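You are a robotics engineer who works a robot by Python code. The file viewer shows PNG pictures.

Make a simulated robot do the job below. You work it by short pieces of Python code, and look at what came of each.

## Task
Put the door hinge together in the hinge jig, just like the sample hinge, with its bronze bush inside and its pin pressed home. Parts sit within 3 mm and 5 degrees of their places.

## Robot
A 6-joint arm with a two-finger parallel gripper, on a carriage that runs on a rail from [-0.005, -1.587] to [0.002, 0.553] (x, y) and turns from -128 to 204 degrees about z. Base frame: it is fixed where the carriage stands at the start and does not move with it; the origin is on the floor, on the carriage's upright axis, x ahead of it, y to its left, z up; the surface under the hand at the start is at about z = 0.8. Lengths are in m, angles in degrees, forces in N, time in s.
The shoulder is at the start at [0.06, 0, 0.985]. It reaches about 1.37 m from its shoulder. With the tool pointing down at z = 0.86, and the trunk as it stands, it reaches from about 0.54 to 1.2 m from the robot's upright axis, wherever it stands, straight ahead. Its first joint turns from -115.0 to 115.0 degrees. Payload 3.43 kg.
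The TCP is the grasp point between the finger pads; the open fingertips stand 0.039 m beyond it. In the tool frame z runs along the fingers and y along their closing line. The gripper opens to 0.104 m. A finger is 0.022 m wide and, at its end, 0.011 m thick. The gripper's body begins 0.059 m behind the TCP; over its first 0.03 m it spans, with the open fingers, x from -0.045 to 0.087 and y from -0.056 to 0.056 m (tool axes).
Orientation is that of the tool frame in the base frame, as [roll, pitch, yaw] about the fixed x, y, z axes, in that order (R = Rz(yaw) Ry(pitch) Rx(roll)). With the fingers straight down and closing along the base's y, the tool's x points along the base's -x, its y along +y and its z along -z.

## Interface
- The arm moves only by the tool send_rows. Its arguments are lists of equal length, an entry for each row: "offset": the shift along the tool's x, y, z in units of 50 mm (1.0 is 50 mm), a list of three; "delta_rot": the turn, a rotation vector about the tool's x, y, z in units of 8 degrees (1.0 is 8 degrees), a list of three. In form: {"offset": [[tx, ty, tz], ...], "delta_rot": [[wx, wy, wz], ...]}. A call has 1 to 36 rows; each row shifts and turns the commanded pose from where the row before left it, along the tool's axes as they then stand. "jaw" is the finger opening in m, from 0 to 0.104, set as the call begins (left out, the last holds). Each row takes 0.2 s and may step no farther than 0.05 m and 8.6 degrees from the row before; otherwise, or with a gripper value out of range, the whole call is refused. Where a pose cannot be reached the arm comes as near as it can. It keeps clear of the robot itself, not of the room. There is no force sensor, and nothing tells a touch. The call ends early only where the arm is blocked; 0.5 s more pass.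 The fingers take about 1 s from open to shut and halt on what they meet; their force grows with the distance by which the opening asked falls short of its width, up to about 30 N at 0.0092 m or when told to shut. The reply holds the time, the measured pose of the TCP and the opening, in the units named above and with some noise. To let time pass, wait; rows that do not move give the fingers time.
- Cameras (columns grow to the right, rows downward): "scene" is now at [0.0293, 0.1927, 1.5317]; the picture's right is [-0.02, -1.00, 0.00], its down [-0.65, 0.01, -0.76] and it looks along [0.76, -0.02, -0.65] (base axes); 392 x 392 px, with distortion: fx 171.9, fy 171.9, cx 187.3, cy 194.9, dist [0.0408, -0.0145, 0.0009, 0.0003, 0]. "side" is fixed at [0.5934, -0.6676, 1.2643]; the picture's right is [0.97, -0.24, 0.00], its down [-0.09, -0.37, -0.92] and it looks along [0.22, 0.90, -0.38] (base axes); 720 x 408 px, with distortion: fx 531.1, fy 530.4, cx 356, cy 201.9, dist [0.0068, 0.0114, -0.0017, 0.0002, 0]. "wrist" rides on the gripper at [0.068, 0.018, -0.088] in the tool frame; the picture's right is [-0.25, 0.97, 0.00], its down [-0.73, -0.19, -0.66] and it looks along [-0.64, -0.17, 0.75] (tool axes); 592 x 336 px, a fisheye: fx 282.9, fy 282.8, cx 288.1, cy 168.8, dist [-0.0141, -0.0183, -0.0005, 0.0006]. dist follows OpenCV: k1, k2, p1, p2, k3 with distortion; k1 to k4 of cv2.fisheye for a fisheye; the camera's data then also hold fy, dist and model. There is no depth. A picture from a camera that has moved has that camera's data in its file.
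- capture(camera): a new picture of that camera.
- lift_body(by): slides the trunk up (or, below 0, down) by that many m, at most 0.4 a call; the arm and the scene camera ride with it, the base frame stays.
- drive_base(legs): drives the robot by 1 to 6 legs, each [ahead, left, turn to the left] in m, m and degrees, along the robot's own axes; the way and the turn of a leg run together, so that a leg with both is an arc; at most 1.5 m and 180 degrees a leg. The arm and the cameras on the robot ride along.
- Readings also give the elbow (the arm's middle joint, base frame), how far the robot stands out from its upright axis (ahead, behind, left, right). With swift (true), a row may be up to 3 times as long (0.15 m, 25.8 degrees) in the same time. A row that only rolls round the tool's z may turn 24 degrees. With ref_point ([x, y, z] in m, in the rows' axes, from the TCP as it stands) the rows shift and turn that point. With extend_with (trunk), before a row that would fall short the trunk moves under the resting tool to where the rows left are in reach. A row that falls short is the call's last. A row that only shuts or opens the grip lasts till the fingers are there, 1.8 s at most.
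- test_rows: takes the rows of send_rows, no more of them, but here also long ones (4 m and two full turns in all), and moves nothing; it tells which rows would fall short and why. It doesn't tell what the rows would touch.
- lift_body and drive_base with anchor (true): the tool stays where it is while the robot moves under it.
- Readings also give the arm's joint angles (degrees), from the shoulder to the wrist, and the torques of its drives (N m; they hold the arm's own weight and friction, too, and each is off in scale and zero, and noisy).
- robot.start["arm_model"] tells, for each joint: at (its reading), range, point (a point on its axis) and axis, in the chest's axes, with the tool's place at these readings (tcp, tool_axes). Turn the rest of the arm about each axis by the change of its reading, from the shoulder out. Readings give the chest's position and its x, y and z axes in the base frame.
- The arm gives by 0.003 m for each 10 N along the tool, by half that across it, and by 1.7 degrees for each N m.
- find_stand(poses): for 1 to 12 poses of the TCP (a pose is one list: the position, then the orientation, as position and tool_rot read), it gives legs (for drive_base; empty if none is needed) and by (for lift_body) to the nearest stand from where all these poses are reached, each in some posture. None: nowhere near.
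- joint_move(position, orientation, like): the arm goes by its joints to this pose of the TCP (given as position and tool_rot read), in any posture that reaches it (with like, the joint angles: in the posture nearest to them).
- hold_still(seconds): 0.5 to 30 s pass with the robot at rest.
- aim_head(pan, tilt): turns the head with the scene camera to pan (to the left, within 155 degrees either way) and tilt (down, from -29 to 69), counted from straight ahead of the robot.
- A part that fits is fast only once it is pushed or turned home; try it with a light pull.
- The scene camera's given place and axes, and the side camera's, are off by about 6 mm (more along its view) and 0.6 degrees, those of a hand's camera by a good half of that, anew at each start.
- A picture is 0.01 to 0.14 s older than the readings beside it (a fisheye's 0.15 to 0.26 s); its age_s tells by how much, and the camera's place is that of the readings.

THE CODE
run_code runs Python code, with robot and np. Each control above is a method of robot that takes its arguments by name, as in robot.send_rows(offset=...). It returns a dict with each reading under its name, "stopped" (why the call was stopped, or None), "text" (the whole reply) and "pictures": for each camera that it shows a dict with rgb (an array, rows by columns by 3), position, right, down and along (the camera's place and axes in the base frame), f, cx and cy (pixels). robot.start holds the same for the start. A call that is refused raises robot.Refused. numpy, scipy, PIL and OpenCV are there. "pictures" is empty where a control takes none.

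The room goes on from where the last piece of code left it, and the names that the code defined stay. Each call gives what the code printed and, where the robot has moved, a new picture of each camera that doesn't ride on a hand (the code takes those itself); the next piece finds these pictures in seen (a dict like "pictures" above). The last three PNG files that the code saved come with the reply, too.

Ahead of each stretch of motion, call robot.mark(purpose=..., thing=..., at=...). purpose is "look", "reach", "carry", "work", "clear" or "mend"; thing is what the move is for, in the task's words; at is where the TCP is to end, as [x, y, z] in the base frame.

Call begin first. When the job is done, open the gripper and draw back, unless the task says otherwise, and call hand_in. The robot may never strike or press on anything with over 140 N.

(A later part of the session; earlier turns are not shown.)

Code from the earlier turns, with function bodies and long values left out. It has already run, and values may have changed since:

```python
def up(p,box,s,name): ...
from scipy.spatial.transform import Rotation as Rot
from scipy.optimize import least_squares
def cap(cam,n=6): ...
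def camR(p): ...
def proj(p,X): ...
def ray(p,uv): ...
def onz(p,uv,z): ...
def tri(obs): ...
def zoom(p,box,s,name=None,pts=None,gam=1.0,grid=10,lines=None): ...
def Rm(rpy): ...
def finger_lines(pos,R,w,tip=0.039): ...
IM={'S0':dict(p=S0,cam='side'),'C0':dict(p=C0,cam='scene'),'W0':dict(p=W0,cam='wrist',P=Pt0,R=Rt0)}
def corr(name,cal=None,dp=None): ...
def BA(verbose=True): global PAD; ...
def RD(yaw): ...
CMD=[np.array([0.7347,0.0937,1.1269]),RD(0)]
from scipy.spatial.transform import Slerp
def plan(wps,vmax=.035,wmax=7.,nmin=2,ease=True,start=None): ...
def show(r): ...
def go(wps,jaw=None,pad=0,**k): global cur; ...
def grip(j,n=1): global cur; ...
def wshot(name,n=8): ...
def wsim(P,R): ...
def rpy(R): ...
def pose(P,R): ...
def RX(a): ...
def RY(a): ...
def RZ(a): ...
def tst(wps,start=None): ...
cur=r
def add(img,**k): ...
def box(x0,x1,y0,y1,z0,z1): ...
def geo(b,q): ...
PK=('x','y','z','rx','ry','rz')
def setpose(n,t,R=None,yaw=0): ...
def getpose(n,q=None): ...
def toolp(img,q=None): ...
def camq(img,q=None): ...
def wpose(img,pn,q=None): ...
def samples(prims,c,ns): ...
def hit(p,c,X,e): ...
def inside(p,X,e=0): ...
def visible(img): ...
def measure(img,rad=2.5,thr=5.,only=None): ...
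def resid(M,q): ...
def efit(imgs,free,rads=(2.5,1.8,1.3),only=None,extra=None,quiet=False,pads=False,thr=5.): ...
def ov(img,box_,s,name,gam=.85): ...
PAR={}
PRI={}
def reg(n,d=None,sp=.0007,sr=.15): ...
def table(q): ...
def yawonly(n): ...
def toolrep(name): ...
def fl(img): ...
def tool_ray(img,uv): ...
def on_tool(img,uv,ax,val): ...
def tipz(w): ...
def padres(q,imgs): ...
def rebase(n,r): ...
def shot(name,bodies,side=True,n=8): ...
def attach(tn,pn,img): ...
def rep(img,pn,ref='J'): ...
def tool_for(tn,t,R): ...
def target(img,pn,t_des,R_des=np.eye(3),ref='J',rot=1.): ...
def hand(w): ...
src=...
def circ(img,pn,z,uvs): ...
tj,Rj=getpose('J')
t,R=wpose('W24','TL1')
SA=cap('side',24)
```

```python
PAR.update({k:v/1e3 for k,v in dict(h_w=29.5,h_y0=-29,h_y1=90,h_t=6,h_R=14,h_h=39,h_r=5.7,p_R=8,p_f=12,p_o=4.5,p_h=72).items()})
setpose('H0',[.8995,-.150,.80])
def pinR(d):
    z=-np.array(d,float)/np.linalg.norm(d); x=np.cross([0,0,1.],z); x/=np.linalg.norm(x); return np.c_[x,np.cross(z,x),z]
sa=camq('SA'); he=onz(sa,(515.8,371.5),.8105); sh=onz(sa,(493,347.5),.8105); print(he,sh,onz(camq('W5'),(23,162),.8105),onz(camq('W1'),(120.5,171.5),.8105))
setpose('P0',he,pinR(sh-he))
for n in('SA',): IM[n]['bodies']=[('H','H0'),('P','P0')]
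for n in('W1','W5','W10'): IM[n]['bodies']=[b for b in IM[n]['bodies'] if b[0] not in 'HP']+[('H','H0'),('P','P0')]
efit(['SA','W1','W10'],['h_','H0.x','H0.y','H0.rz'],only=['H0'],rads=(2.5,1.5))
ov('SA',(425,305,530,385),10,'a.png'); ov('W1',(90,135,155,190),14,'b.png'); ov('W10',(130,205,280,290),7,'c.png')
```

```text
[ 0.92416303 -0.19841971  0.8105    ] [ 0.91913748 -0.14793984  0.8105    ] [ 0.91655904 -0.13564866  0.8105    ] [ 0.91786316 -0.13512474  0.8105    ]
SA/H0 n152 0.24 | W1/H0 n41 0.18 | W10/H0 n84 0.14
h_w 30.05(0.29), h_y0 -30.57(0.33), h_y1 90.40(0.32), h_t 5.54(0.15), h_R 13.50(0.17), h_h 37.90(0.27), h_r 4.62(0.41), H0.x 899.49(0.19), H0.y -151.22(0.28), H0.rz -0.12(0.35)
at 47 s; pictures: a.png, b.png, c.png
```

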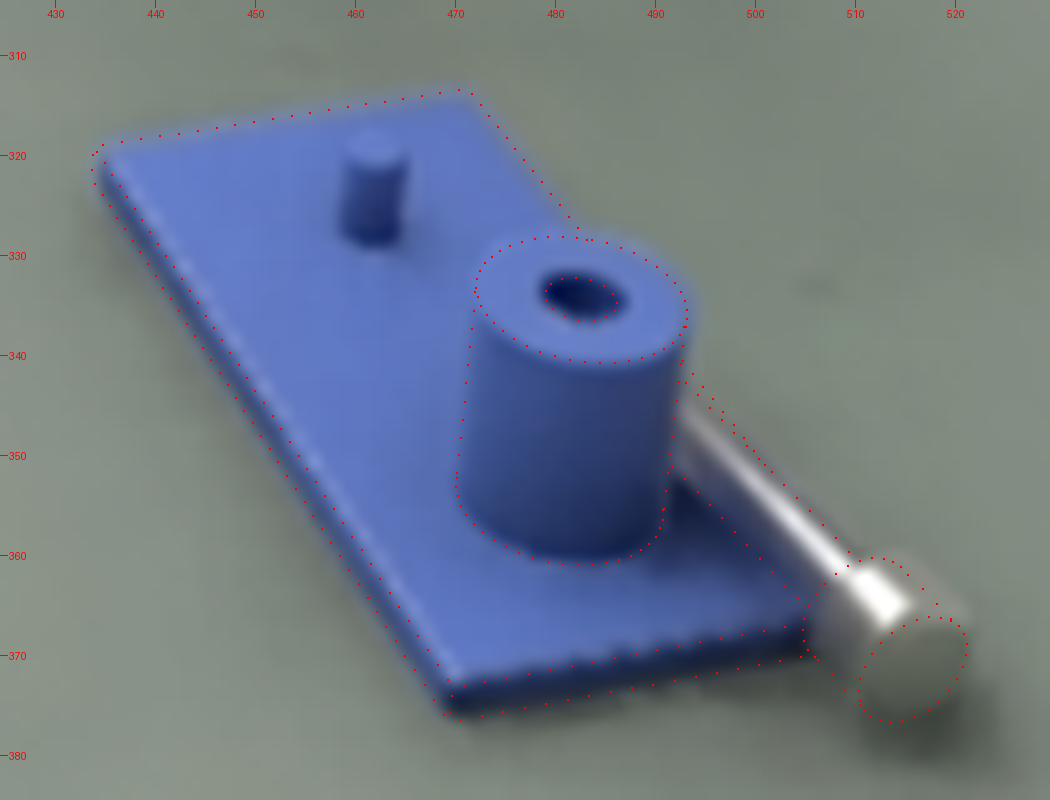

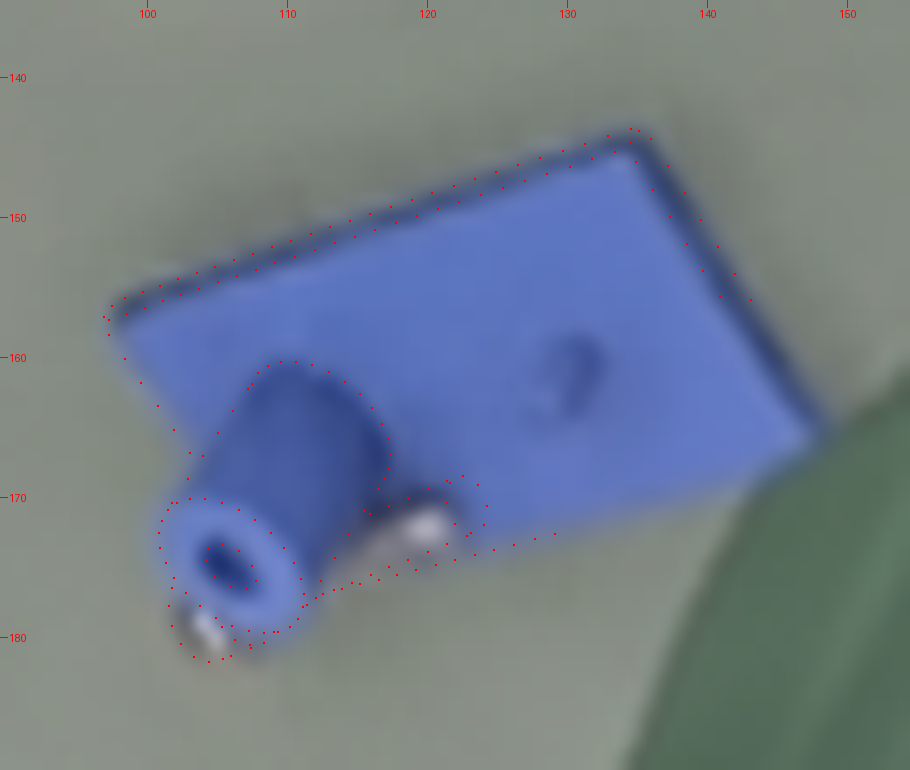

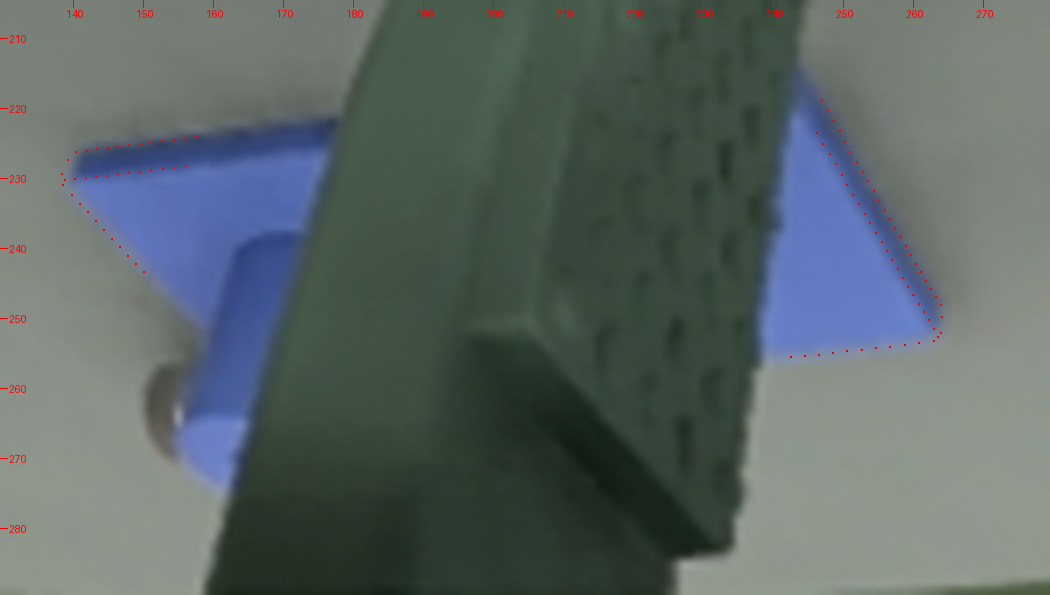

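```python
PAR['p_h']=.067
def pick_pose(a=45):
    t,R=getpose('P0'); d=-R[:,2]; yaw=np.degrees(np.arctan2(-d[0],d[1])); Rt=RZ(yaw)@RX(a)@RD(-90)
    H=t+d*PAR['p_f']/2; T=H+.0072*d+[0,0,.0006]
    return T-tipz(.016)*Rt[:,2],Rt
Pp,Rp=pick_pose(); print(Pp,rpy(Rp))
def long_test(wps,start=None):
    off,rot=[],[]; P0,R0=CMD
    for P,R in wps:
        off.append((R0.T@(np.array(P)-P0)/.05).tolist()); rot.append((np.degrees(Rot.from_matrix(R0.T@R).as_rotvec())/8).tolist()); P0,R0=np.array(P),R
    return robot.test_rows(offset=off,delta_rot=rot)['text'][:300]
for yb in(-.05,-.07):
    s=np.array([0,.1886-yb,0])
    for az in(0,15,30,45):
        Ri=RZ(az)@RY(-45)@RD(0); Pi=np.array([.9,.18,.96])-Ri[:,2]*.02
        print(yb,az,long_test([(CMD[0]+[0,0,.05],CMD[1]),(Pp+[0,0,.05]+s,Rp),(Pp+s,Rp),(Pp+[0,0,.08]+s,Rp),(Pi+s+[0,0,.03],Ri),(Pi+s-[0,0,.06],Ri),(np.array([.9,.18,.95])+s,RD(az)),(np.array([.9,.18,.90])+s,RD(az))]))
```

```text
[ 0.9244545  -0.20134748  0.82724224] [180.0, -45.0, 95.68537608701182]
-0.05 0 every row is in reach
-0.05 15 would fall short: row 5, 6, 7, 8 (row 5: joint 4 at its end (1 is at the shoulder); short by 0.02 m and 6.0 degrees; another posture of the arm reaches the last pose; with extend_with the robot looks for a place from which the rows are in reach)
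-0.05 30 every row is in reach
-0.05 45 every row is in reach
-0.07 0 every row is in reach
-0.07 15 would fall short: row 5, 6, 7, 8 (row 5: joint 4 at its end (1 is at the shoulder); short by 0.028 m and 9.0 degrees; another posture of the arm reaches the last pose; with extend_with the robot looks for a place from which the rows are in reach)
-0.07 30 would fall short: row 7 (row 7: the arm can't take that pose from this posture; short by 0.027 m and 31.0 degrees; another posture of the arm reaches the last pose; with extend_with the robot looks for a place from which the rows are in reach)
-0.07 45 every row is in reach
at 47 s; pictures: scene, side
```

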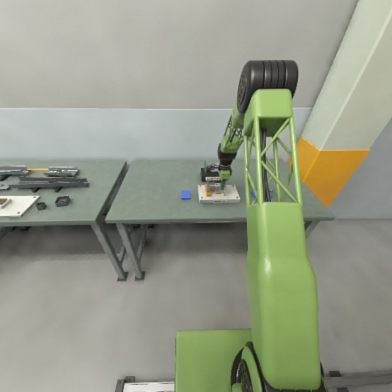

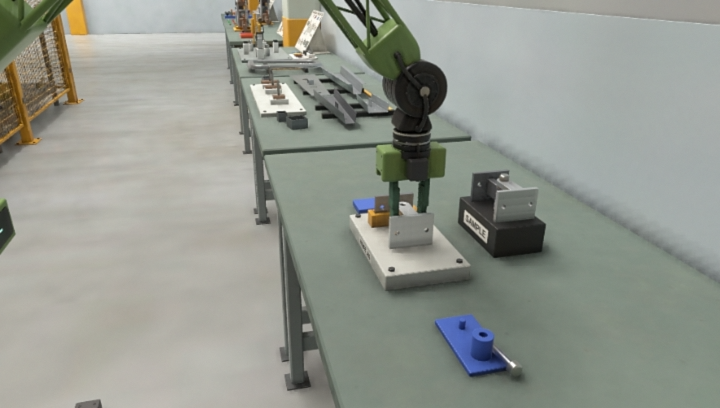

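```python
AM=robot.start['arm_model']; JI=[0,1,3,4,5,6]
def fk(q,yb):
    P=np.array(AM['tcp']); R=np.array(AM['tool_axes']).T
    for k,j in list(enumerate(JI))[::-1]:
        Rj=Rot.from_rotvec(np.array(AM['axis'][j])*np.radians(q[k]-AM['at'][j])).as_matrix(); p=np.array(AM['point'][j]); P=p+Rj@(P-p); R=Rj@R
    return P+[0,yb,.986],R
def ik(P,R,q0,yb):
    f=lambda q:(lambda a:np.r_[(a[0]-P)*5,Rot.from_matrix(a[1]@R.T).as_rotvec()])(fk(q,yb))
    return least_squares(f,q0,method='lm').x
def jpath(wps,yb,start=None,q0=None,every=3):
    off,rot,Q,RR=plan(wps,start=start); q=np.array(cur['joint angles'])[JI] if q0 is None else q0; out=[]
    for P,R in zip(Q,RR): q=ik(P,R.as_matrix(),q,yb); out.append(q)
    out=np.array(out); print('rows',len(off),'end',out[-1].round(0),'min',out.min(0).round(0),'max',out.max(0).round(0),'maxstep',np.abs(np.diff(out,axis=0)).max(0).round(0)); return out[-1]
yb=-.06
st=(np.array([.9,.15-.25,.95]),RD(-90))
q1=jpath([(Pp+[0,-.005,.06],Rp),(Pp,Rp)],yb,start=st)
for az in(-45,-20,0,30,45,60,75,90):
    Ri=RZ(az)@RY(-45)@RD(0); Pi=np.array([.9,.18,.965])-Ri[:,2]*.02
    print(az); q2=jpath([(Pp+[0,0,.06],Rp),(Pi+[0,0,.02],Ri),(Pi-[0,0,.05],Ri)],yb,start=(Pp,Rp),q0=q1)
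    jpath([(np.array([.9,.18,.95]),RD(az))],yb,start=(Pi-[0,0,.05],Ri),q0=q2)
```

```text
rows 11 end [18. 58. 84. 44. 67. 37.] min [ 3. 42. 84.  0. 43. 37.] max [19. 58. 95. 44. 70. 87.] maxstep [3. 2. 2. 8. 5. 9.]
-45
rows 20 end [-26.  45. 103. -74.  44. 133.] min [-26.  38.  84. -74.  32.  37.] max [ 18.  58. 103.  44.  69. 133.] maxstep [ 4.  2.  2. 13.  6. 12.]
rows 9 end [-16.  44.  90.   0.  46.  61.] min [-26.  43.  90. -74.  36.  61.] max [-16.  45. 103.   0.  46. 133.] maxstep [ 2.  1.  2. 12.  3. 12.]
-20
rows 21 end [ -23.   42.  111. -105.   30.  142.] min [ -23.   36.   84. -105.   20.   34.] max [ 18.  58. 111.  44.  69. 142.] maxstep [ 4.  2.  3. 18.  6. 16.]
rows 9 end [-16.  44.  90.   0.  46.  36.] min [ -23.   41.   90. -105.   22.   36.] max [-16.  44. 111.   0.  46. 142.] maxstep [ 1.  1.  3. 23.  7. 23.]
0
rows 23 end [ -20.   40.  115. -143.   23.  159.] min [ -20.   35.   84. -143.    8.   20.] max [ 18.  58. 115.  44.  69. 159.] maxstep [ 3.  2.  2. 40.  5. 36.]
rows 9 end [-16.  44.  90.   0.  46.  16.] min [ -20.   40.   90. -143.   10.   16.] max [-16.  44. 115.   0.  46. 159.] maxstep [ 1.  1.  4. 47.  9. 47.]
30
rows 25 end [ -13.   40.  115.  147.   23. -162.] min [ -13.   35.   84.   38.   12. -162.] max [ 18.  58. 115. 147.  70.  39.] maxstep [ 2.  2.  2. 19.  4. 25.]
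rows 9 end [-16.  44.  90.   0.  46. -14.] min [ -16.   40.   90.    0.    8. -162.] max [-13.  44. 115. 147.  46. -14.] maxstep [ 0.  1.  4. 51.  9. 51.]
45
rows 27 end [ -10.   41.  113.  117.   27. -147.] min [ -10.   36.   84.   40.   23. -147.] max [ 18.  58. 113. 117.  70.  39.] maxstep [ 2.  2.  2.  8.  3. 14.]
rows 9 end [-16.  44.  90.   0.  46. -29.] min [ -16.   40.   90.    0.   18. -147.] max [-10.  44. 113. 117.  46. -29.] maxstep [ 1.  1.  4. 28.  8. 29.]
60
rows 28 end [  -7.   43.  109.   94.   34. -137.] min [  -7.   38.   84.   41.   33. -137.] max [ 18.  58. 109.  94.  70.  39.] maxstep [ 2.  2.  2.  4.  3. 10.]
rows 9 end [-16.  44.  90.   0.  46. -44.] min [ -16.   41.   90.    0.   27. -137.] max [ -7.  44. 109.  94.  46. -44.] maxstep [ 1.  1.  3. 18.  6. 18.]
75
rows 30 end [  -6.   45.  103.   76.   43. -133.] min [  -6.   40.   84.   42.   43. -133.] max [ 18.  58. 103.  76.  70.  39.] maxstep [2. 2. 1. 3. 2. 8.]
rows 9 end [-16.  44.  90.   0.  46. -59.] min [ -16.   43.   90.    0.   35. -133.] max [ -6.  45. 103.  76.  46. -59.] maxstep [ 2.  1.  2. 13.  4. 12.]
90
rows 31 end [  -5.   47.   97.   62.   53. -132.] min [  -5.   43.   84.   43.   53. -132.] max [18. 58. 97. 62. 70. 39.] maxstep [1. 2. 1. 2. 1. 7.]
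rows 9 end [-16.  44.  90.   0.  46. -74.] min [ -16.   44.   90.    0.   42. -132.] max [ -5.  47.  97.  62.  53. -74.] maxstep [ 2.  1.  1. 10.  3.  9.]
at 47 s; pictures: none, as the robot has not moved
```

```python
go([(CMD[0]+[0,0,.05],CMD[1])],vmax=.025,jaw=.04)
robot.mark(purpose='reach',thing='hinge pin',at=Pp.round(4).tolist())
r0=cur
r=robot.drive_base(legs=[[0,-.25,0]]); cur=r; print(r['text'])
dy=np.array(r['position'])-np.array(r0['position']); print(dy)
CMD[0]=CMD[0]+dy
b3=[('H','H0'),('P','P0')]
shot('W27',b3); ov('W27',(0,0,592,336),2,'a.png')
for n in('S27',): IM[n]['bodies']=[('jig','J'),('D','D1'),('L','L1'),('B','B1')]
ov('S27',(360,180,460,265),10,'b.png')
```

```text
t 48.5 pos [0.9001, 0.1511, 0.9454] rot [-179.9, 0.3, 89.6] w 0.0396 stopped None
  joints [2.7, 41.9, 0.0, 95.6, -0.5, 42.5, 88.4] torq [-4.61, -57.47, 0.62, -10.43, 0.28, -0.25, 0.45]
  rows 5 err mm [ 1.9  1.3 -2.7] deg [0.05 0.14 0.02]
clock: 50.5
position: [0.8992, -0.1, 0.9464]
tool_rot: [-179.9, 0.3, 89.6]
width: 0.0396
joint angles: [2.7, 41.9, 0.0, 95.6, -0.5, 42.5, 88.4]
joint torques: [-4.09, -58.77, 0.6, -11.29, 0.38, -0.3, 0.42]
elbow: [0.5569, -0.0857, 1.4674]
trunk travel left (down, up): [-0.6, 0.39]
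robot x, y, heading: [-0.0004, -0.0619, 0.2]
stands out: [0.96, 0.279, 0.845, 1.757]
chest position: [0.0001, -0.0614, 0.9852]
chest axes: [[1.0, 0.0034, 0.0], [-0.0034, 1.0, 0.0], [0.0, 0.0, 1.0]]
head pan, tilt: [-1.3, 40.3]
[-0.0009 -0.2511  0.001 ]
W27 tool from cam [ 0.9003 -0.0984  0.9469] vs cmd mm [ 2.9  2.9 -2.2] [ 0.01  0.14 -0.14]
at 50 s; pictures: scene, side, a.png, b.png
```

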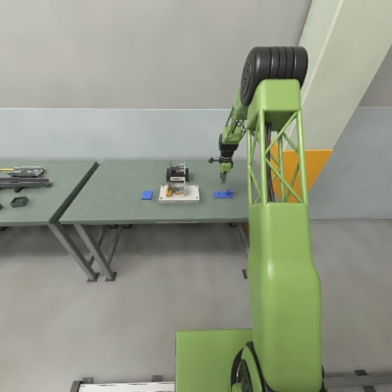

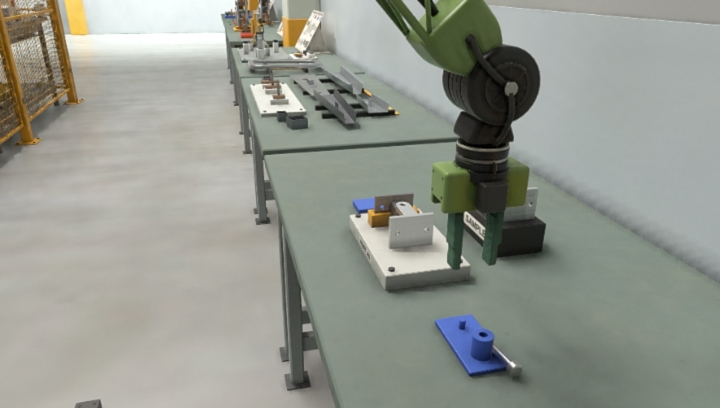

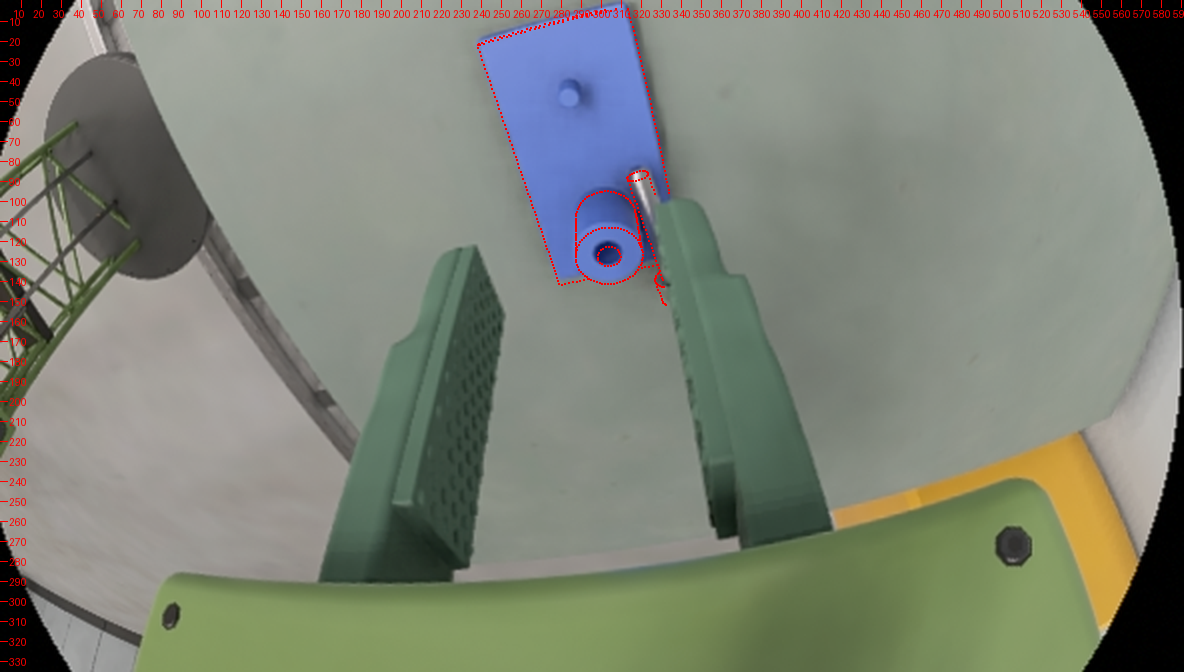

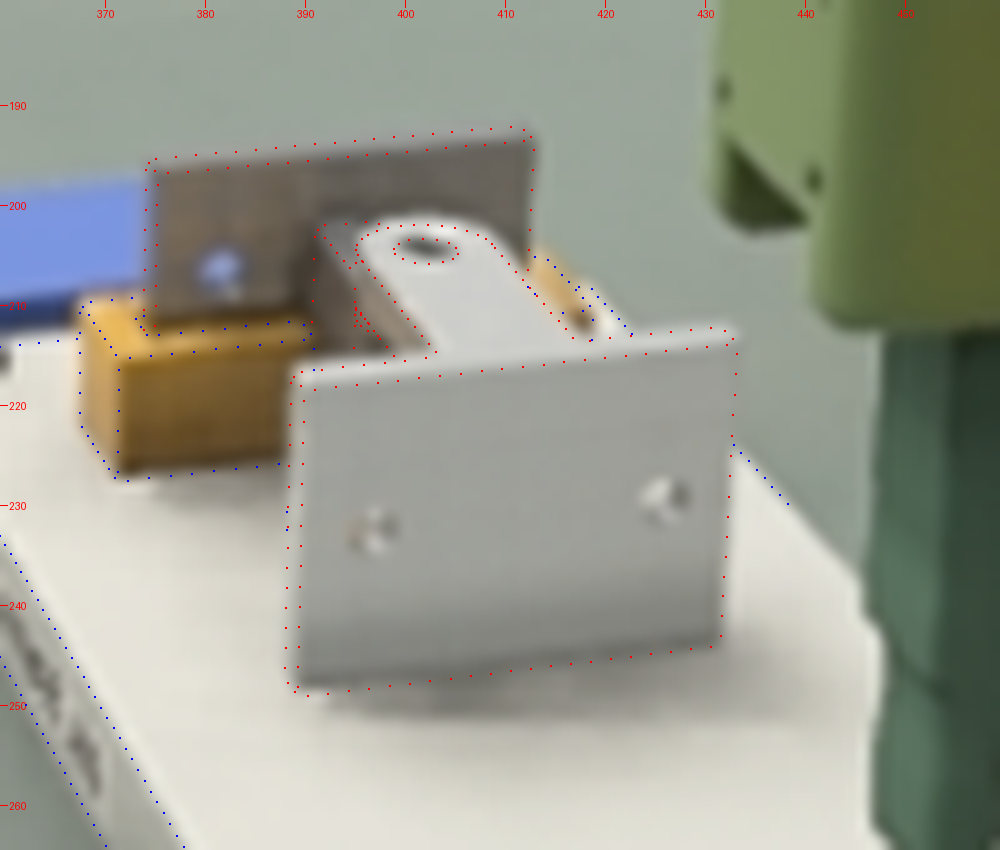

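```python
BIAS=np.array([.0015,.0015,-.002])
pre=Pp+[0,-.008,.035]
wps=[(np.array([.916,-.175,.915]),Slerp([0,1],Rot.from_matrix([CMD[1],Rp]))(.7).as_matrix()),(pre-BIAS,Rp)]
print(tst(wps+[(Pp,Rp)]))
go(wps,jaw=.032,pad=2,wmax=6)
shot('W28',b3,n=12)
efit(['W28'],['W28.'],only=['H0'],rads=(4,2,1.4),quiet=True); toolrep('W28')
ov('W28',(0,0,592,336),2,'a.png'); ov('W28',(220,0,350,170),6,'b.png'); ov('S28',(450,270,570,390),8,'c.png')
```

```text
every row is in reach
t 53.6 pos [0.9228, -0.2097, 0.8603] rot [-179.9, -45.0, 95.3] w 0.0318 stopped None
  joints [19.0, 55.7, 0.0, 84.3, 43.5, 69.3, 38.9] torq [-5.13, -67.71, -0.15, -9.35, 0.93, 0.49, 0.37]
  rows 12 err mm [-0.2  1.1 -3.9] deg [-0.01  0.07 -0.31]
W28 tool from cam [ 0.9244 -0.2091  0.8636] vs cmd mm [ 1.4  1.7 -0.6] [ 0.03  0.16 -0.08]
W28/H0 n351 0.51
W28 tool fit [ 0.9243 -0.2136  0.8642] minus cmd [ 1.4 -2.7 -0. ] [ 0.23  0.29 -0.25]
at 54 s; pictures: scene, side, a.png, b.png, c.png
```

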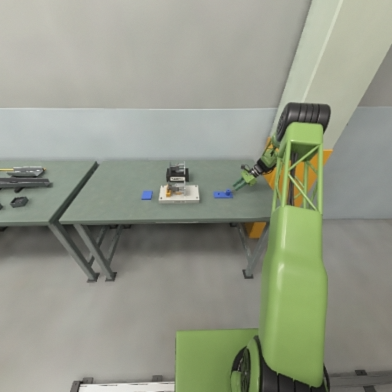

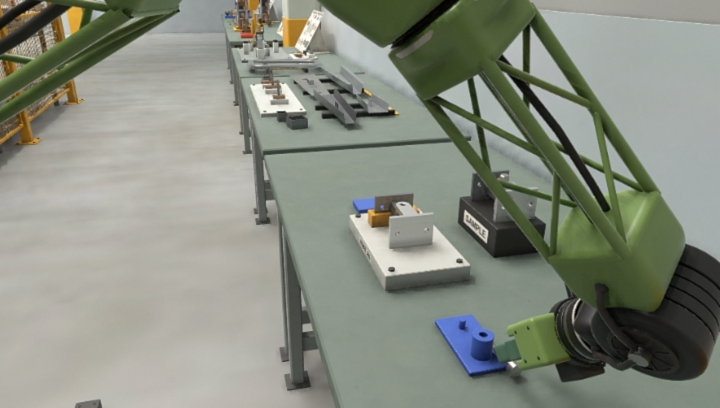

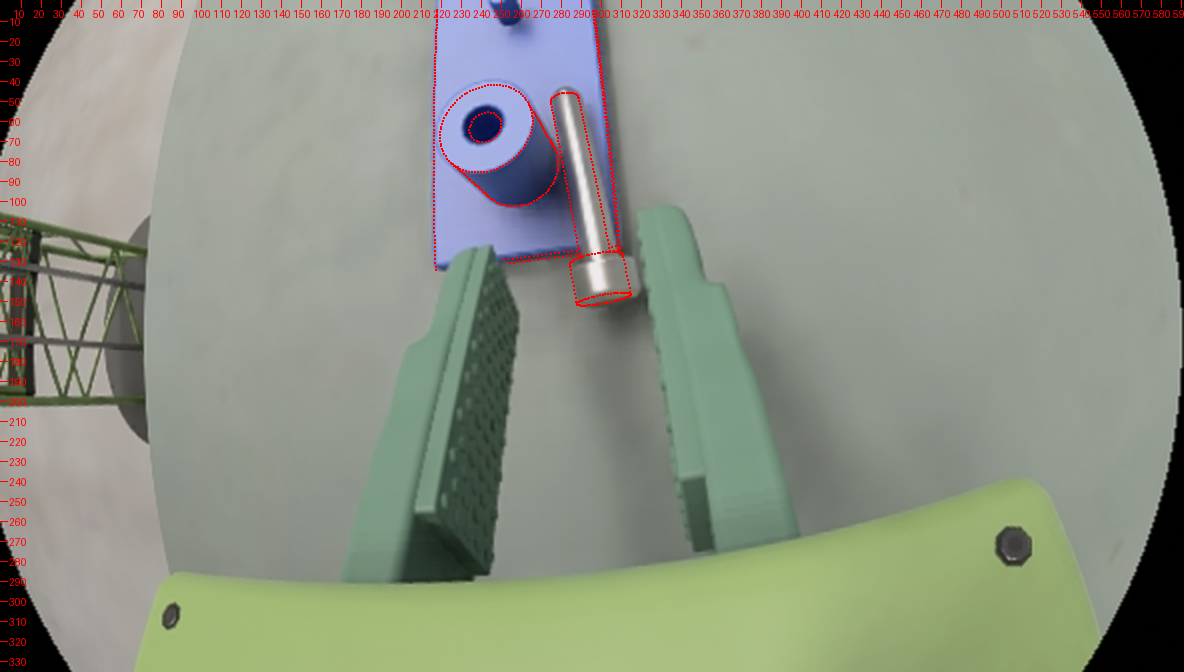

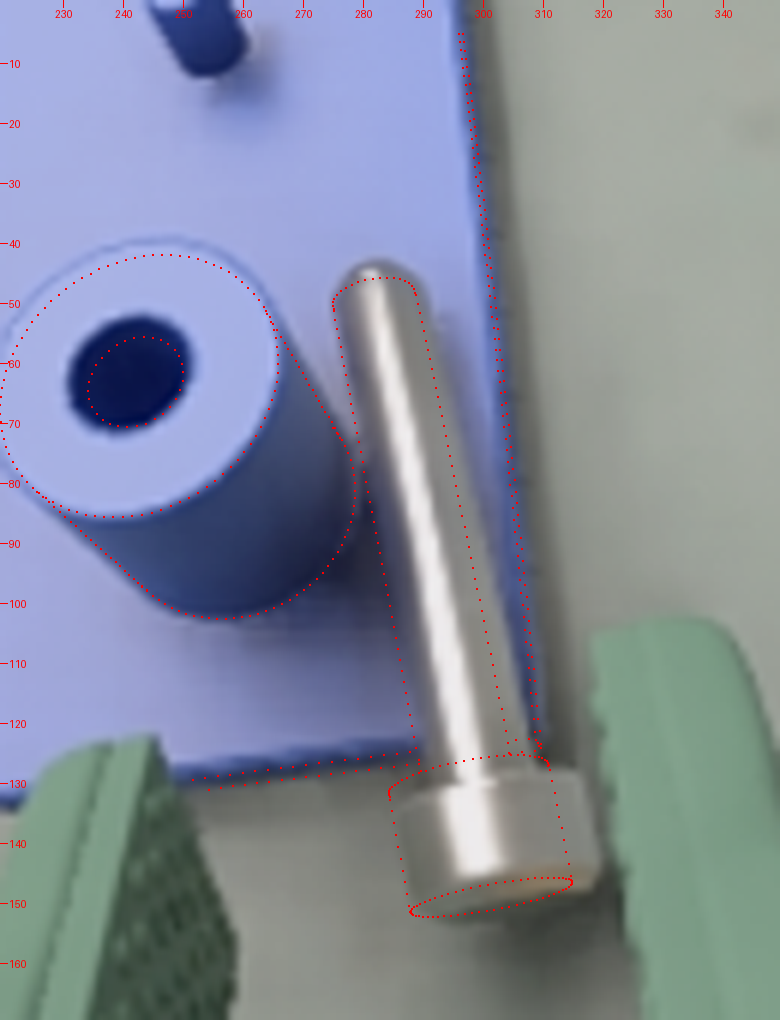

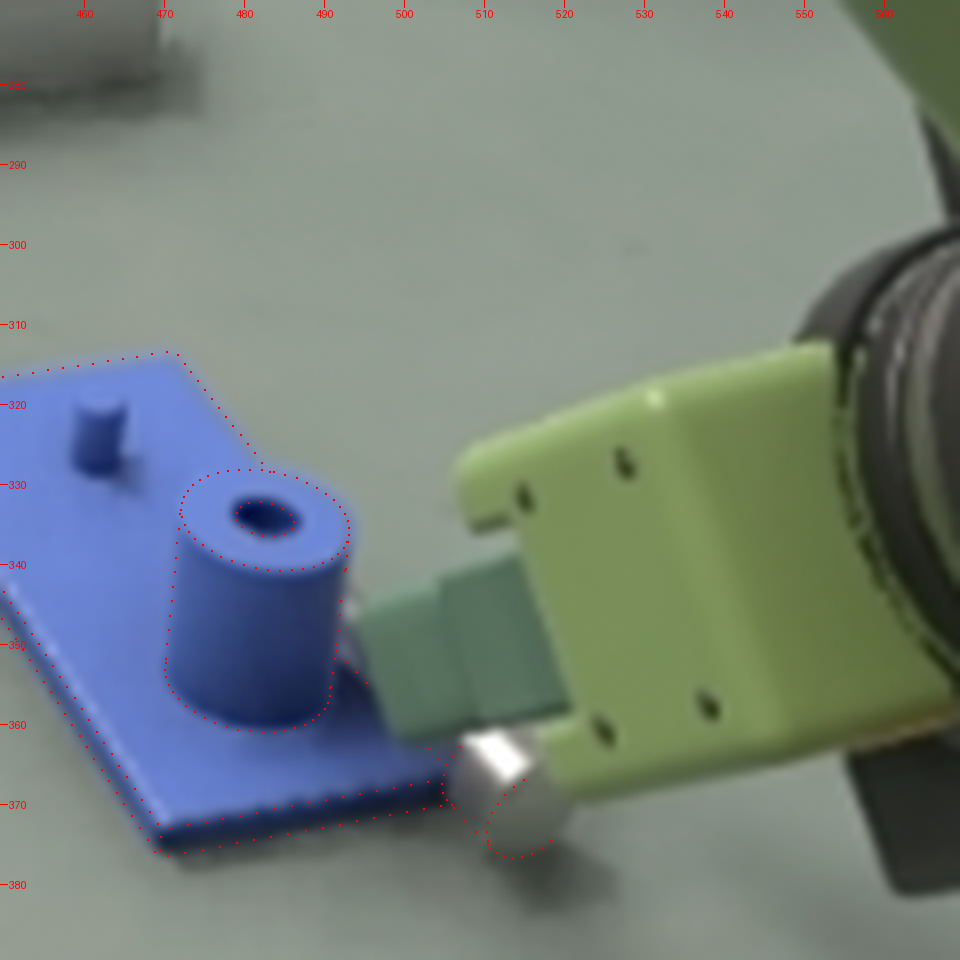

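```python
reg('W28',sp=.0008,sr=.12); reg('W27',sp=.0008,sr=.12)
PAR.update(h_R=.0141,h_r=.0057,h_h=.0385,p_R=.0088,p_o=.0048,p_f=.0105,p_h=.066); PAR['H0.y']=-.1485; PAR['H0.z']=.8005; PAR['h_y0']=-.030; PAR['h_y1']=.089
w=camq('W28'); a=onz(w,(304,149),.811); b=onz(w,(282.8,50),.811); print(a,b); setpose('P0',a,pinR(b-a))
IM['SA']['skip']=[]
efit(['SA','W1','W10','W27','W28'],['h_','H0.x','H0.y','H0.z','H0.rz','W27.','W28.','side.'],only=['H0'],rads=(3,2,1.4)); toolrep('W28'); toolrep('W27')
ov('W28',(210,0,350,170),6,'b.png'); ov('SA',(425,305,530,385),10,'a.png')
```

```text
[ 0.92527436 -0.19475818  0.811     ] [ 0.91785082 -0.13020122  0.811     ]
SA/H0 n164 0.29 | W1/H0 n43 0.28 | W10/H0 n80 0.18 | W27/H0 n312 0.30 | W28/H0 n385 0.38
h_w 29.39(0.08), h_y0 -30.22(0.26), h_y1 88.84(0.26), h_t 5.84(0.23), h_R 13.89(0.05), h_h 38.44(0.28), h_r 5.53(0.06), H0.x 898.35(0.38), H0.y -149.28(0.38), H0.z 800.47(0.39), H0.rz -0.11(0.10), W27.x -1.17(0.44), W27.y -1.15(0.33), W27.z -1.15(0.51), W27.rx 0.00(0.11), W27.ry -0.06(0.10), W27.rz -0.10(0.10), W28.x -0.21(0.45), W28.y -2.07(0.50), W28.z 2.05(0.48), W28.rx 0.12(0.10), W28.ry 0.25(0.09), W28.rz 0.07(0.10), side.x 1.63(3.14), side.y -4.30(3.10), side.z 4.00(3.33), side.rx -0.35(0.20), side.ry 0.27(0.24), side.rz -0.09(0.30)
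W28 tool fit [ 0.9231 -0.2112  0.8633] minus cmd [ 0.2 -0.3 -0.9] [ 0.13  0.36 -0.13]
W27 tool fit [ 0.8984 -0.1006  0.9448] minus cmd [ 1.   0.7 -4.3] [ 0.03  0.08 -0.16]
at 54 s; pictures: b.png, a.png
```

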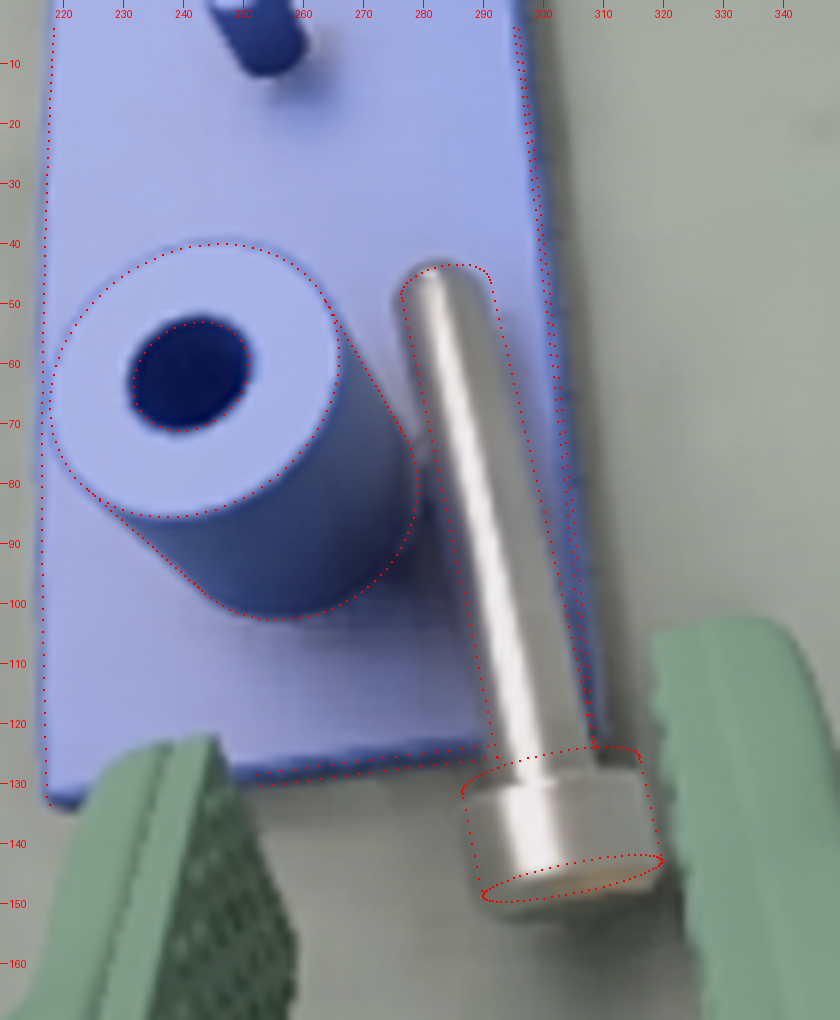

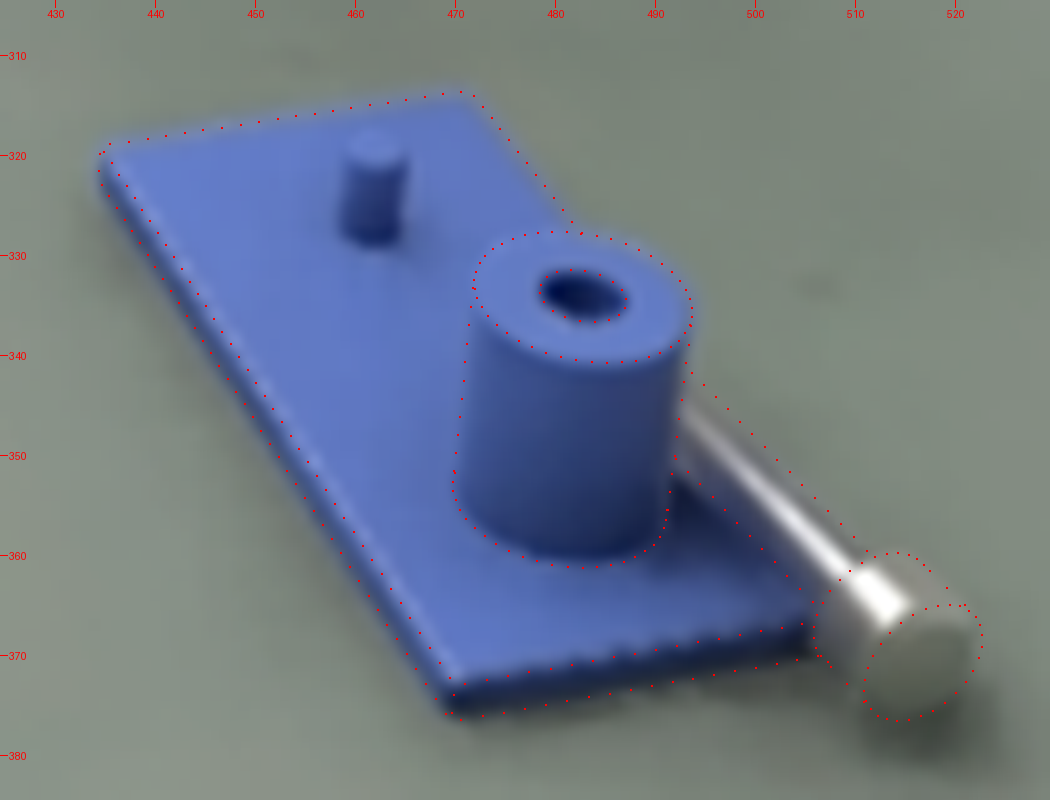

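```python
for k,v in zip(PK,[.00232,-.00242,-.00239,np.radians(-.12),np.radians(.34),np.radians(.22)]): PAR['side.'+k]=v
efit(['S0'],['side.rx','side.ry'],only=['J','B0'],rads=(1.5,))
efit(['SA','W1','W10','W27','W28'],['h_','H0.x','H0.y','H0.z','H0.rz','W27.','W28.'],only=['H0'],rads=(2,1.4)); toolrep('W28'); toolrep('W27')
w=camq('W28'); zp=PAR['H0.z']+PAR['h_t']+.0047
a=onz(w,(304.3,149.3),zp); b=onz(w,(282.8,50),zp); setpose('P0',a,pinR(b-a)); PAR.update(p_f=.0102,p_R=.009,p_o=.0047,p_h=.064)
PRI['p_h']=(.064,.0002)
efit(['W28'],['P0.x','P0.y','P0.rz','p_R','p_o','p_f'],only=['P0'],rads=(2,1.4),thr=4)
for uv in[(282.3,42.6),(300,130),(304.5,149)]: print(onz(w,uv,zp))
ov('W28',(260,30,335,165),8,'b.png',gam=1.1); ov('SA',(470,325,530,385),14,'a.png')
```

```text
S0/J n339 0.10 | S0/B0 n37 0.30
side.rx -0.12(0.01), side.ry 0.34(0.01)
SA/H0 n155 0.27 | W1/H0 n45 0.33 | W10/H0 n81 0.14 | W27/H0 n298 0.32 | W28/H0 n380 0.40
h_w 29.48(0.08), h_y0 -30.87(0.26), h_y1 89.40(0.20), h_t 5.84(0.23), h_R 13.98(0.05), h_h 38.44(0.26), h_r 5.57(0.06), H0.x 899.74(0.16), H0.y -150.43(0.18), H0.z 799.38(0.23), H0.rz -0.19(0.10), W27.x 0.18(0.29), W27.y -1.59(0.31), W27.z -1.19(0.49), W27.rx -0.01(0.11), W27.ry -0.14(0.10), W27.rz -0.10(0.10), W28.x 1.36(0.24), W28.y -3.51(0.29), W28.z 1.56(0.44), W28.rx 0.09(0.10), W28.ry 0.24(0.09), W28.rz 0.05(0.10)
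W28 tool fit [ 0.9247 -0.2126  0.8628] minus cmd [ 1.8 -1.8 -1.4] [ 0.1   0.35 -0.14]
W27 tool fit [ 0.8997 -0.1011  0.9448] minus cmd [ 2.4  0.2 -4.4] [ 0.02  0.   -0.16]
W28/P0 n160 0.22
P0.x 926.23(0.12), P0.y -196.91(0.08), P0.rz -0.09(0.16), p_R 9.34(0.14), p_o 5.09(0.06), p_f 9.23(0.14)
[ 0.91855527 -0.12641026  0.80992362]
[ 0.92473184 -0.18635871  0.80992362]
[ 0.92639521 -0.1978371   0.80992362]
at 54 s; pictures: b.png, a.png
```

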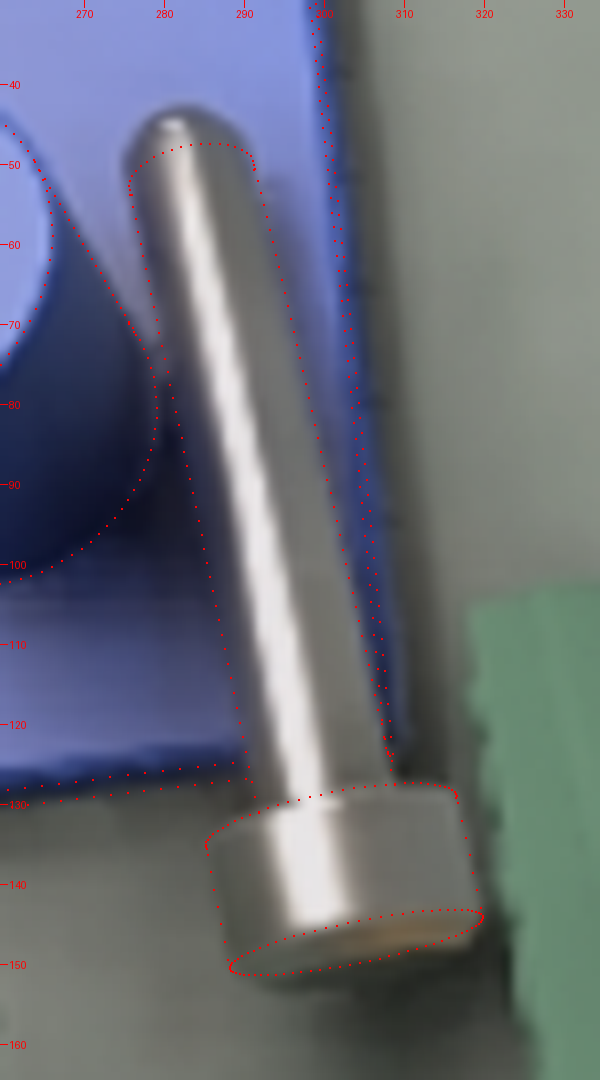

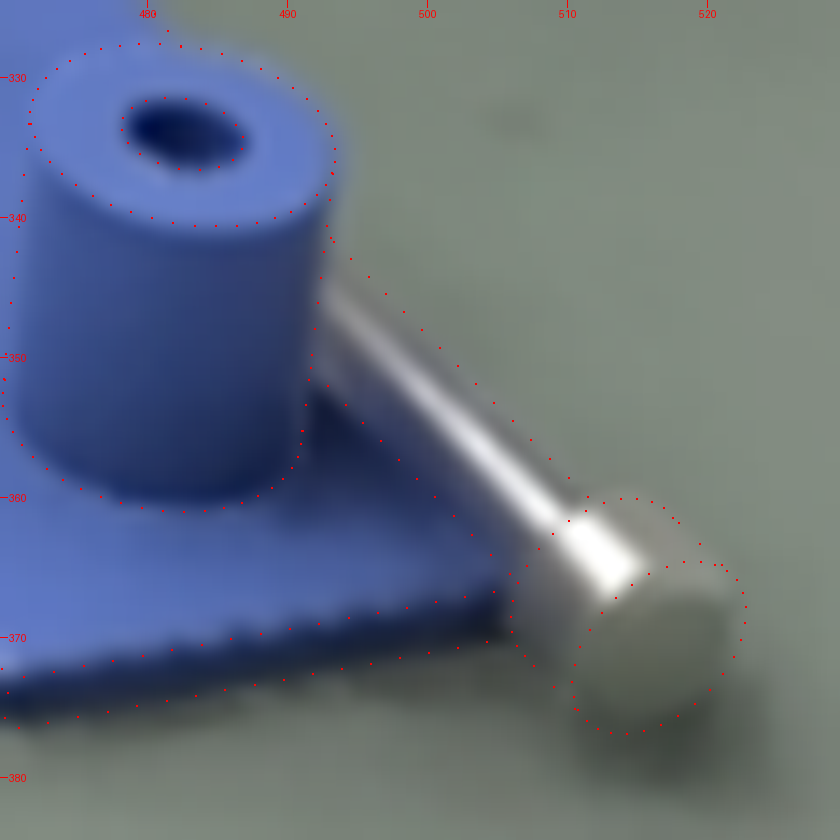

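```python
def pick_pose(a=45,up=.001):
    t,R=getpose('P0'); d=-R[:,2]; d[2]=0; d/=np.linalg.norm(d); yaw=np.degrees(np.arctan2(-d[0],d[1])); Rt=RZ(yaw)@RX(a)@RD(-90)
    H=t+d*PAR['p_f']/2; T=H+.0076*d+[0,0,up]
    return T-tipz(.018)*Rt[:,2],Rt
Pp,Rp=pick_pose(); P,Rt=toolp('W28'); print(Pp,rpy(Rp),Pp-P)
go([(CMD[0]+Pp-P+[-.0002,0,.002],Rp@Rt.T@CMD[1])],jaw=.029,vmax=.012,pad=2)
shot('W29',b3,n=12)
d0=[PAR['W28.'+k] for k in PK]
efit(['W29'],['W29.'],only=['H0'],rads=(5,3,1.4),quiet=True); toolrep('W29')
ov('W29',(180,0,370,190),6,'b.png',gam=1.0)
```

```text
[ 0.92671998 -0.20107046  0.82732653] [180.0, -45.00000000000001, 96.65714232106116] [ 0.00201323  0.01155381 -0.03551211]
t 55.1 pos [0.9262, -0.1978, 0.8258] rot [179.6, -45.0, 96.7] w 0.0288 stopped None
  joints [18.2, 57.8, 0.0, 84.5, 44.4, 67.5, 36.8] torq [-5.58, -68.75, 0.37, -8.91, 0.93, 0.46, 0.44]
  rows 7 err mm [ 1.4  1.5 -4.9] deg [ 0.13  0.07 -0.38]
W29 tool from cam [ 0.9268 -0.1969  0.8291] vs cmd mm [ 2.   2.4 -1.6] [ 0.06  0.05 -0.44]
W29/H0 n310 0.36
W29 tool fit [ 0.9273 -0.1986  0.8277] minus cmd [ 2.5  0.7 -3. ] [ 0.26  0.39 -0.48]
at 55 s; pictures: scene, side, b.png
```

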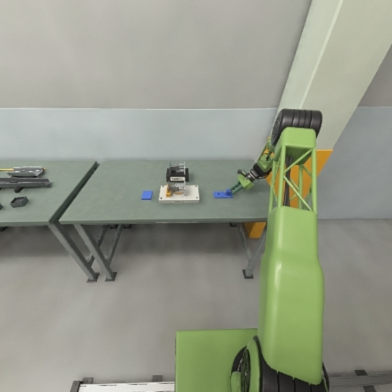

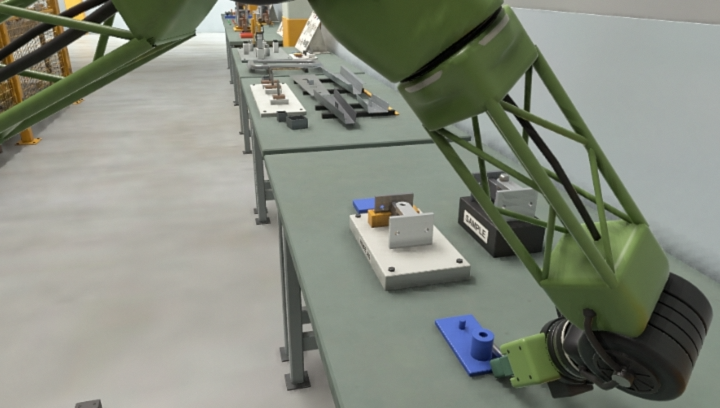

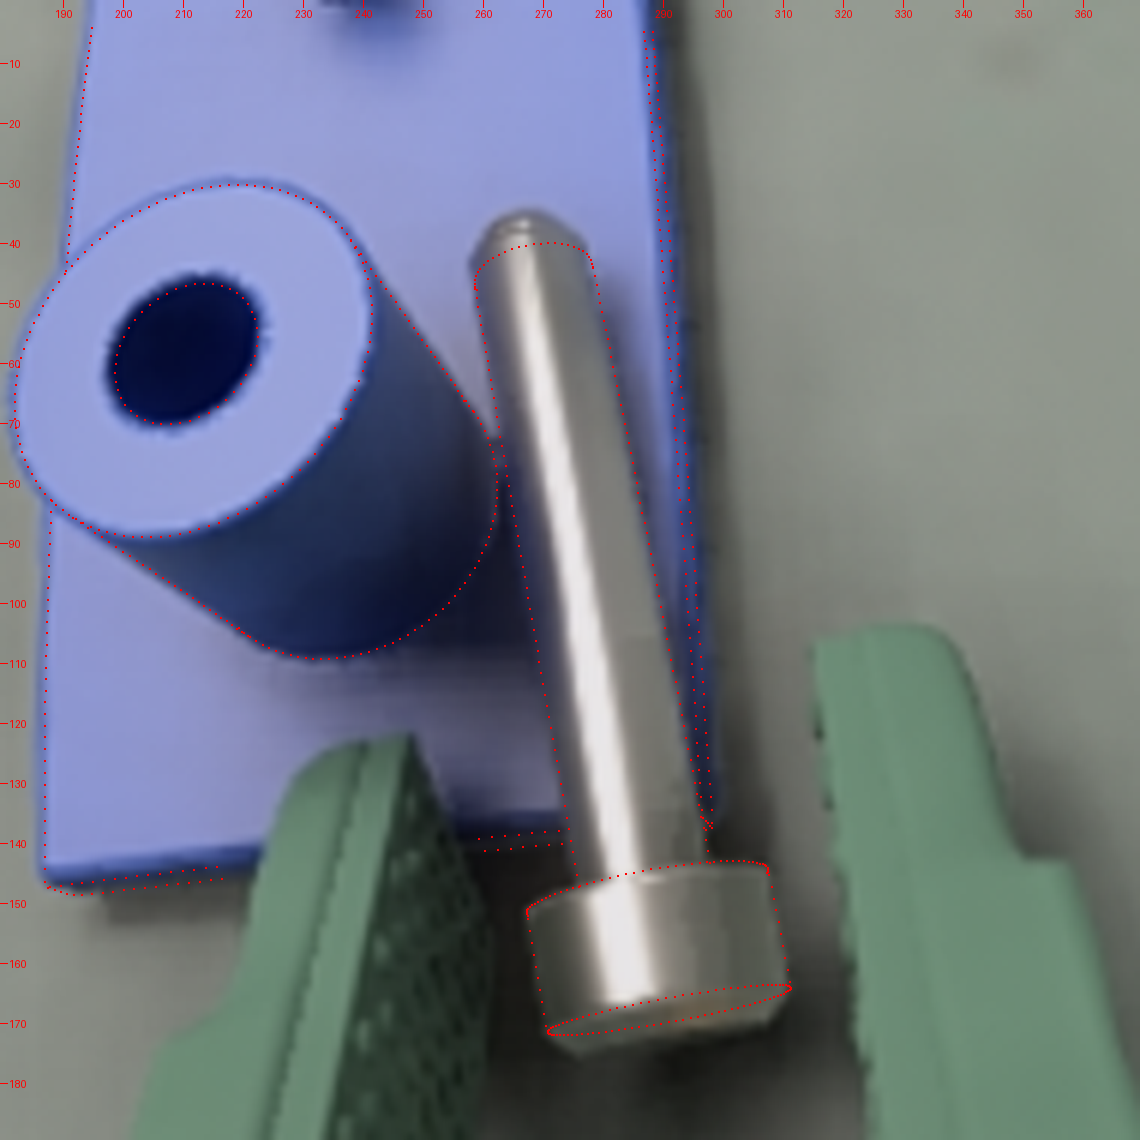

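```python
efit(['W28','W29'],['W28.','W29.','h_','H0.x','H0.y','H0.z','P0.x','P0.y','P0.z','P0.rz','P0.rx','p_R','p_o','p_f'],only=['P0','H0'],rads=(2,1.4),thr=4)
toolrep('W28'); toolrep('W29')
attach('TP0','P0','W29'); t,R=getpose('TP0'); print('head top',t*1e3,'head under',(t-R[:,2]*PAR['p_f'])*1e3,'dir',-R[:,2],'tip z',tipz(.018)*1e3)
```

```text
W28/H0 n381 0.37 | W28/P0 n169 0.30 | W29/H0 n317 0.36 | W29/P0 n189 0.21
W28.x 0.09(0.56), W28.y -0.80(0.56), W28.z -0.20(0.59), W28.rx -0.01(0.10), W28.ry 0.11(0.09), W28.rz 0.02(0.07), W29.x -0.07(0.56), W29.y 0.72(0.56), W29.z 0.13(0.58), W29.rx 0.08(0.09), W29.ry 0.07(0.09), W29.rz -0.09(0.08), h_w 28.76(0.25), h_y0 -30.12(0.33), h_y1 89.30(5.00), h_t 6.43(1.19), h_R 13.70(0.12), h_h 38.92(1.19), h_r 5.67(0.06), H0.x 899.49(0.68), H0.y -149.14(0.76), H0.z 799.82(1.74), P0.x 925.56(0.57), P0.y -194.88(0.58), P0.z 812.23(0.93), P0.rz -0.08(0.12), P0.rx -0.15(0.47), p_R 9.16(0.09), p_o 4.98(0.04), p_f 8.89(0.10)
W28 tool fit [ 0.9234 -0.2099  0.8611] minus cmd [ 0.5  0.9 -3.2] [ 0.    0.23 -0.18]
W29 tool fit [ 0.9262 -0.1963  0.8269] minus cmd [ 1.4  3.  -3.8] [ 0.18  0.13 -0.5 ]
head top [-9.32584023 -0.53603104 11.45060409] head under [-3.05923155 -0.59281115 17.76158665] dir [ 0.70459336 -0.00638414  0.70958258] tip z 23.197207757260788
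at 55 s; pictures: none, as the robot has not moved
```

```python
grip(0.0)
setpose('TP1',*getpose('TP0')); PAR['TP1.y']=0
shot('W30',[('H','H0'),('P','TP1')],n=12)
efit(['W30'],['W30.'],only=['H0'],rads=(4,2,1.4),quiet=True); toolrep('W30')
ov('W30',(200,0,370,190),6,'b.png',gam=1.0)
```

```text
t 55.9 pos [0.9267, -0.1954, 0.826] rot [179.4, -45.0, 97.2] w 0.0178 stopped None
  joints [18.1, 57.9, 0.0, 84.1, 44.1, 67.8, 36.8] torq [-4.56, -69.38, 0.83, -8.41, 1.0, 0.5, 0.38]
W30 tool from cam [ 0.9273 -0.1963  0.8283] vs cmd mm [ 2.6  2.9 -2.4] [0.12 0.08 0.08]
W30/H0 n339 0.38
W30 tool fit [ 0.9274 -0.1961  0.8267] minus cmd [ 2.6  3.1 -4.1] [ 0.15  0.13 -0.  ]
at 56 s; pictures: scene, side, b.png
```

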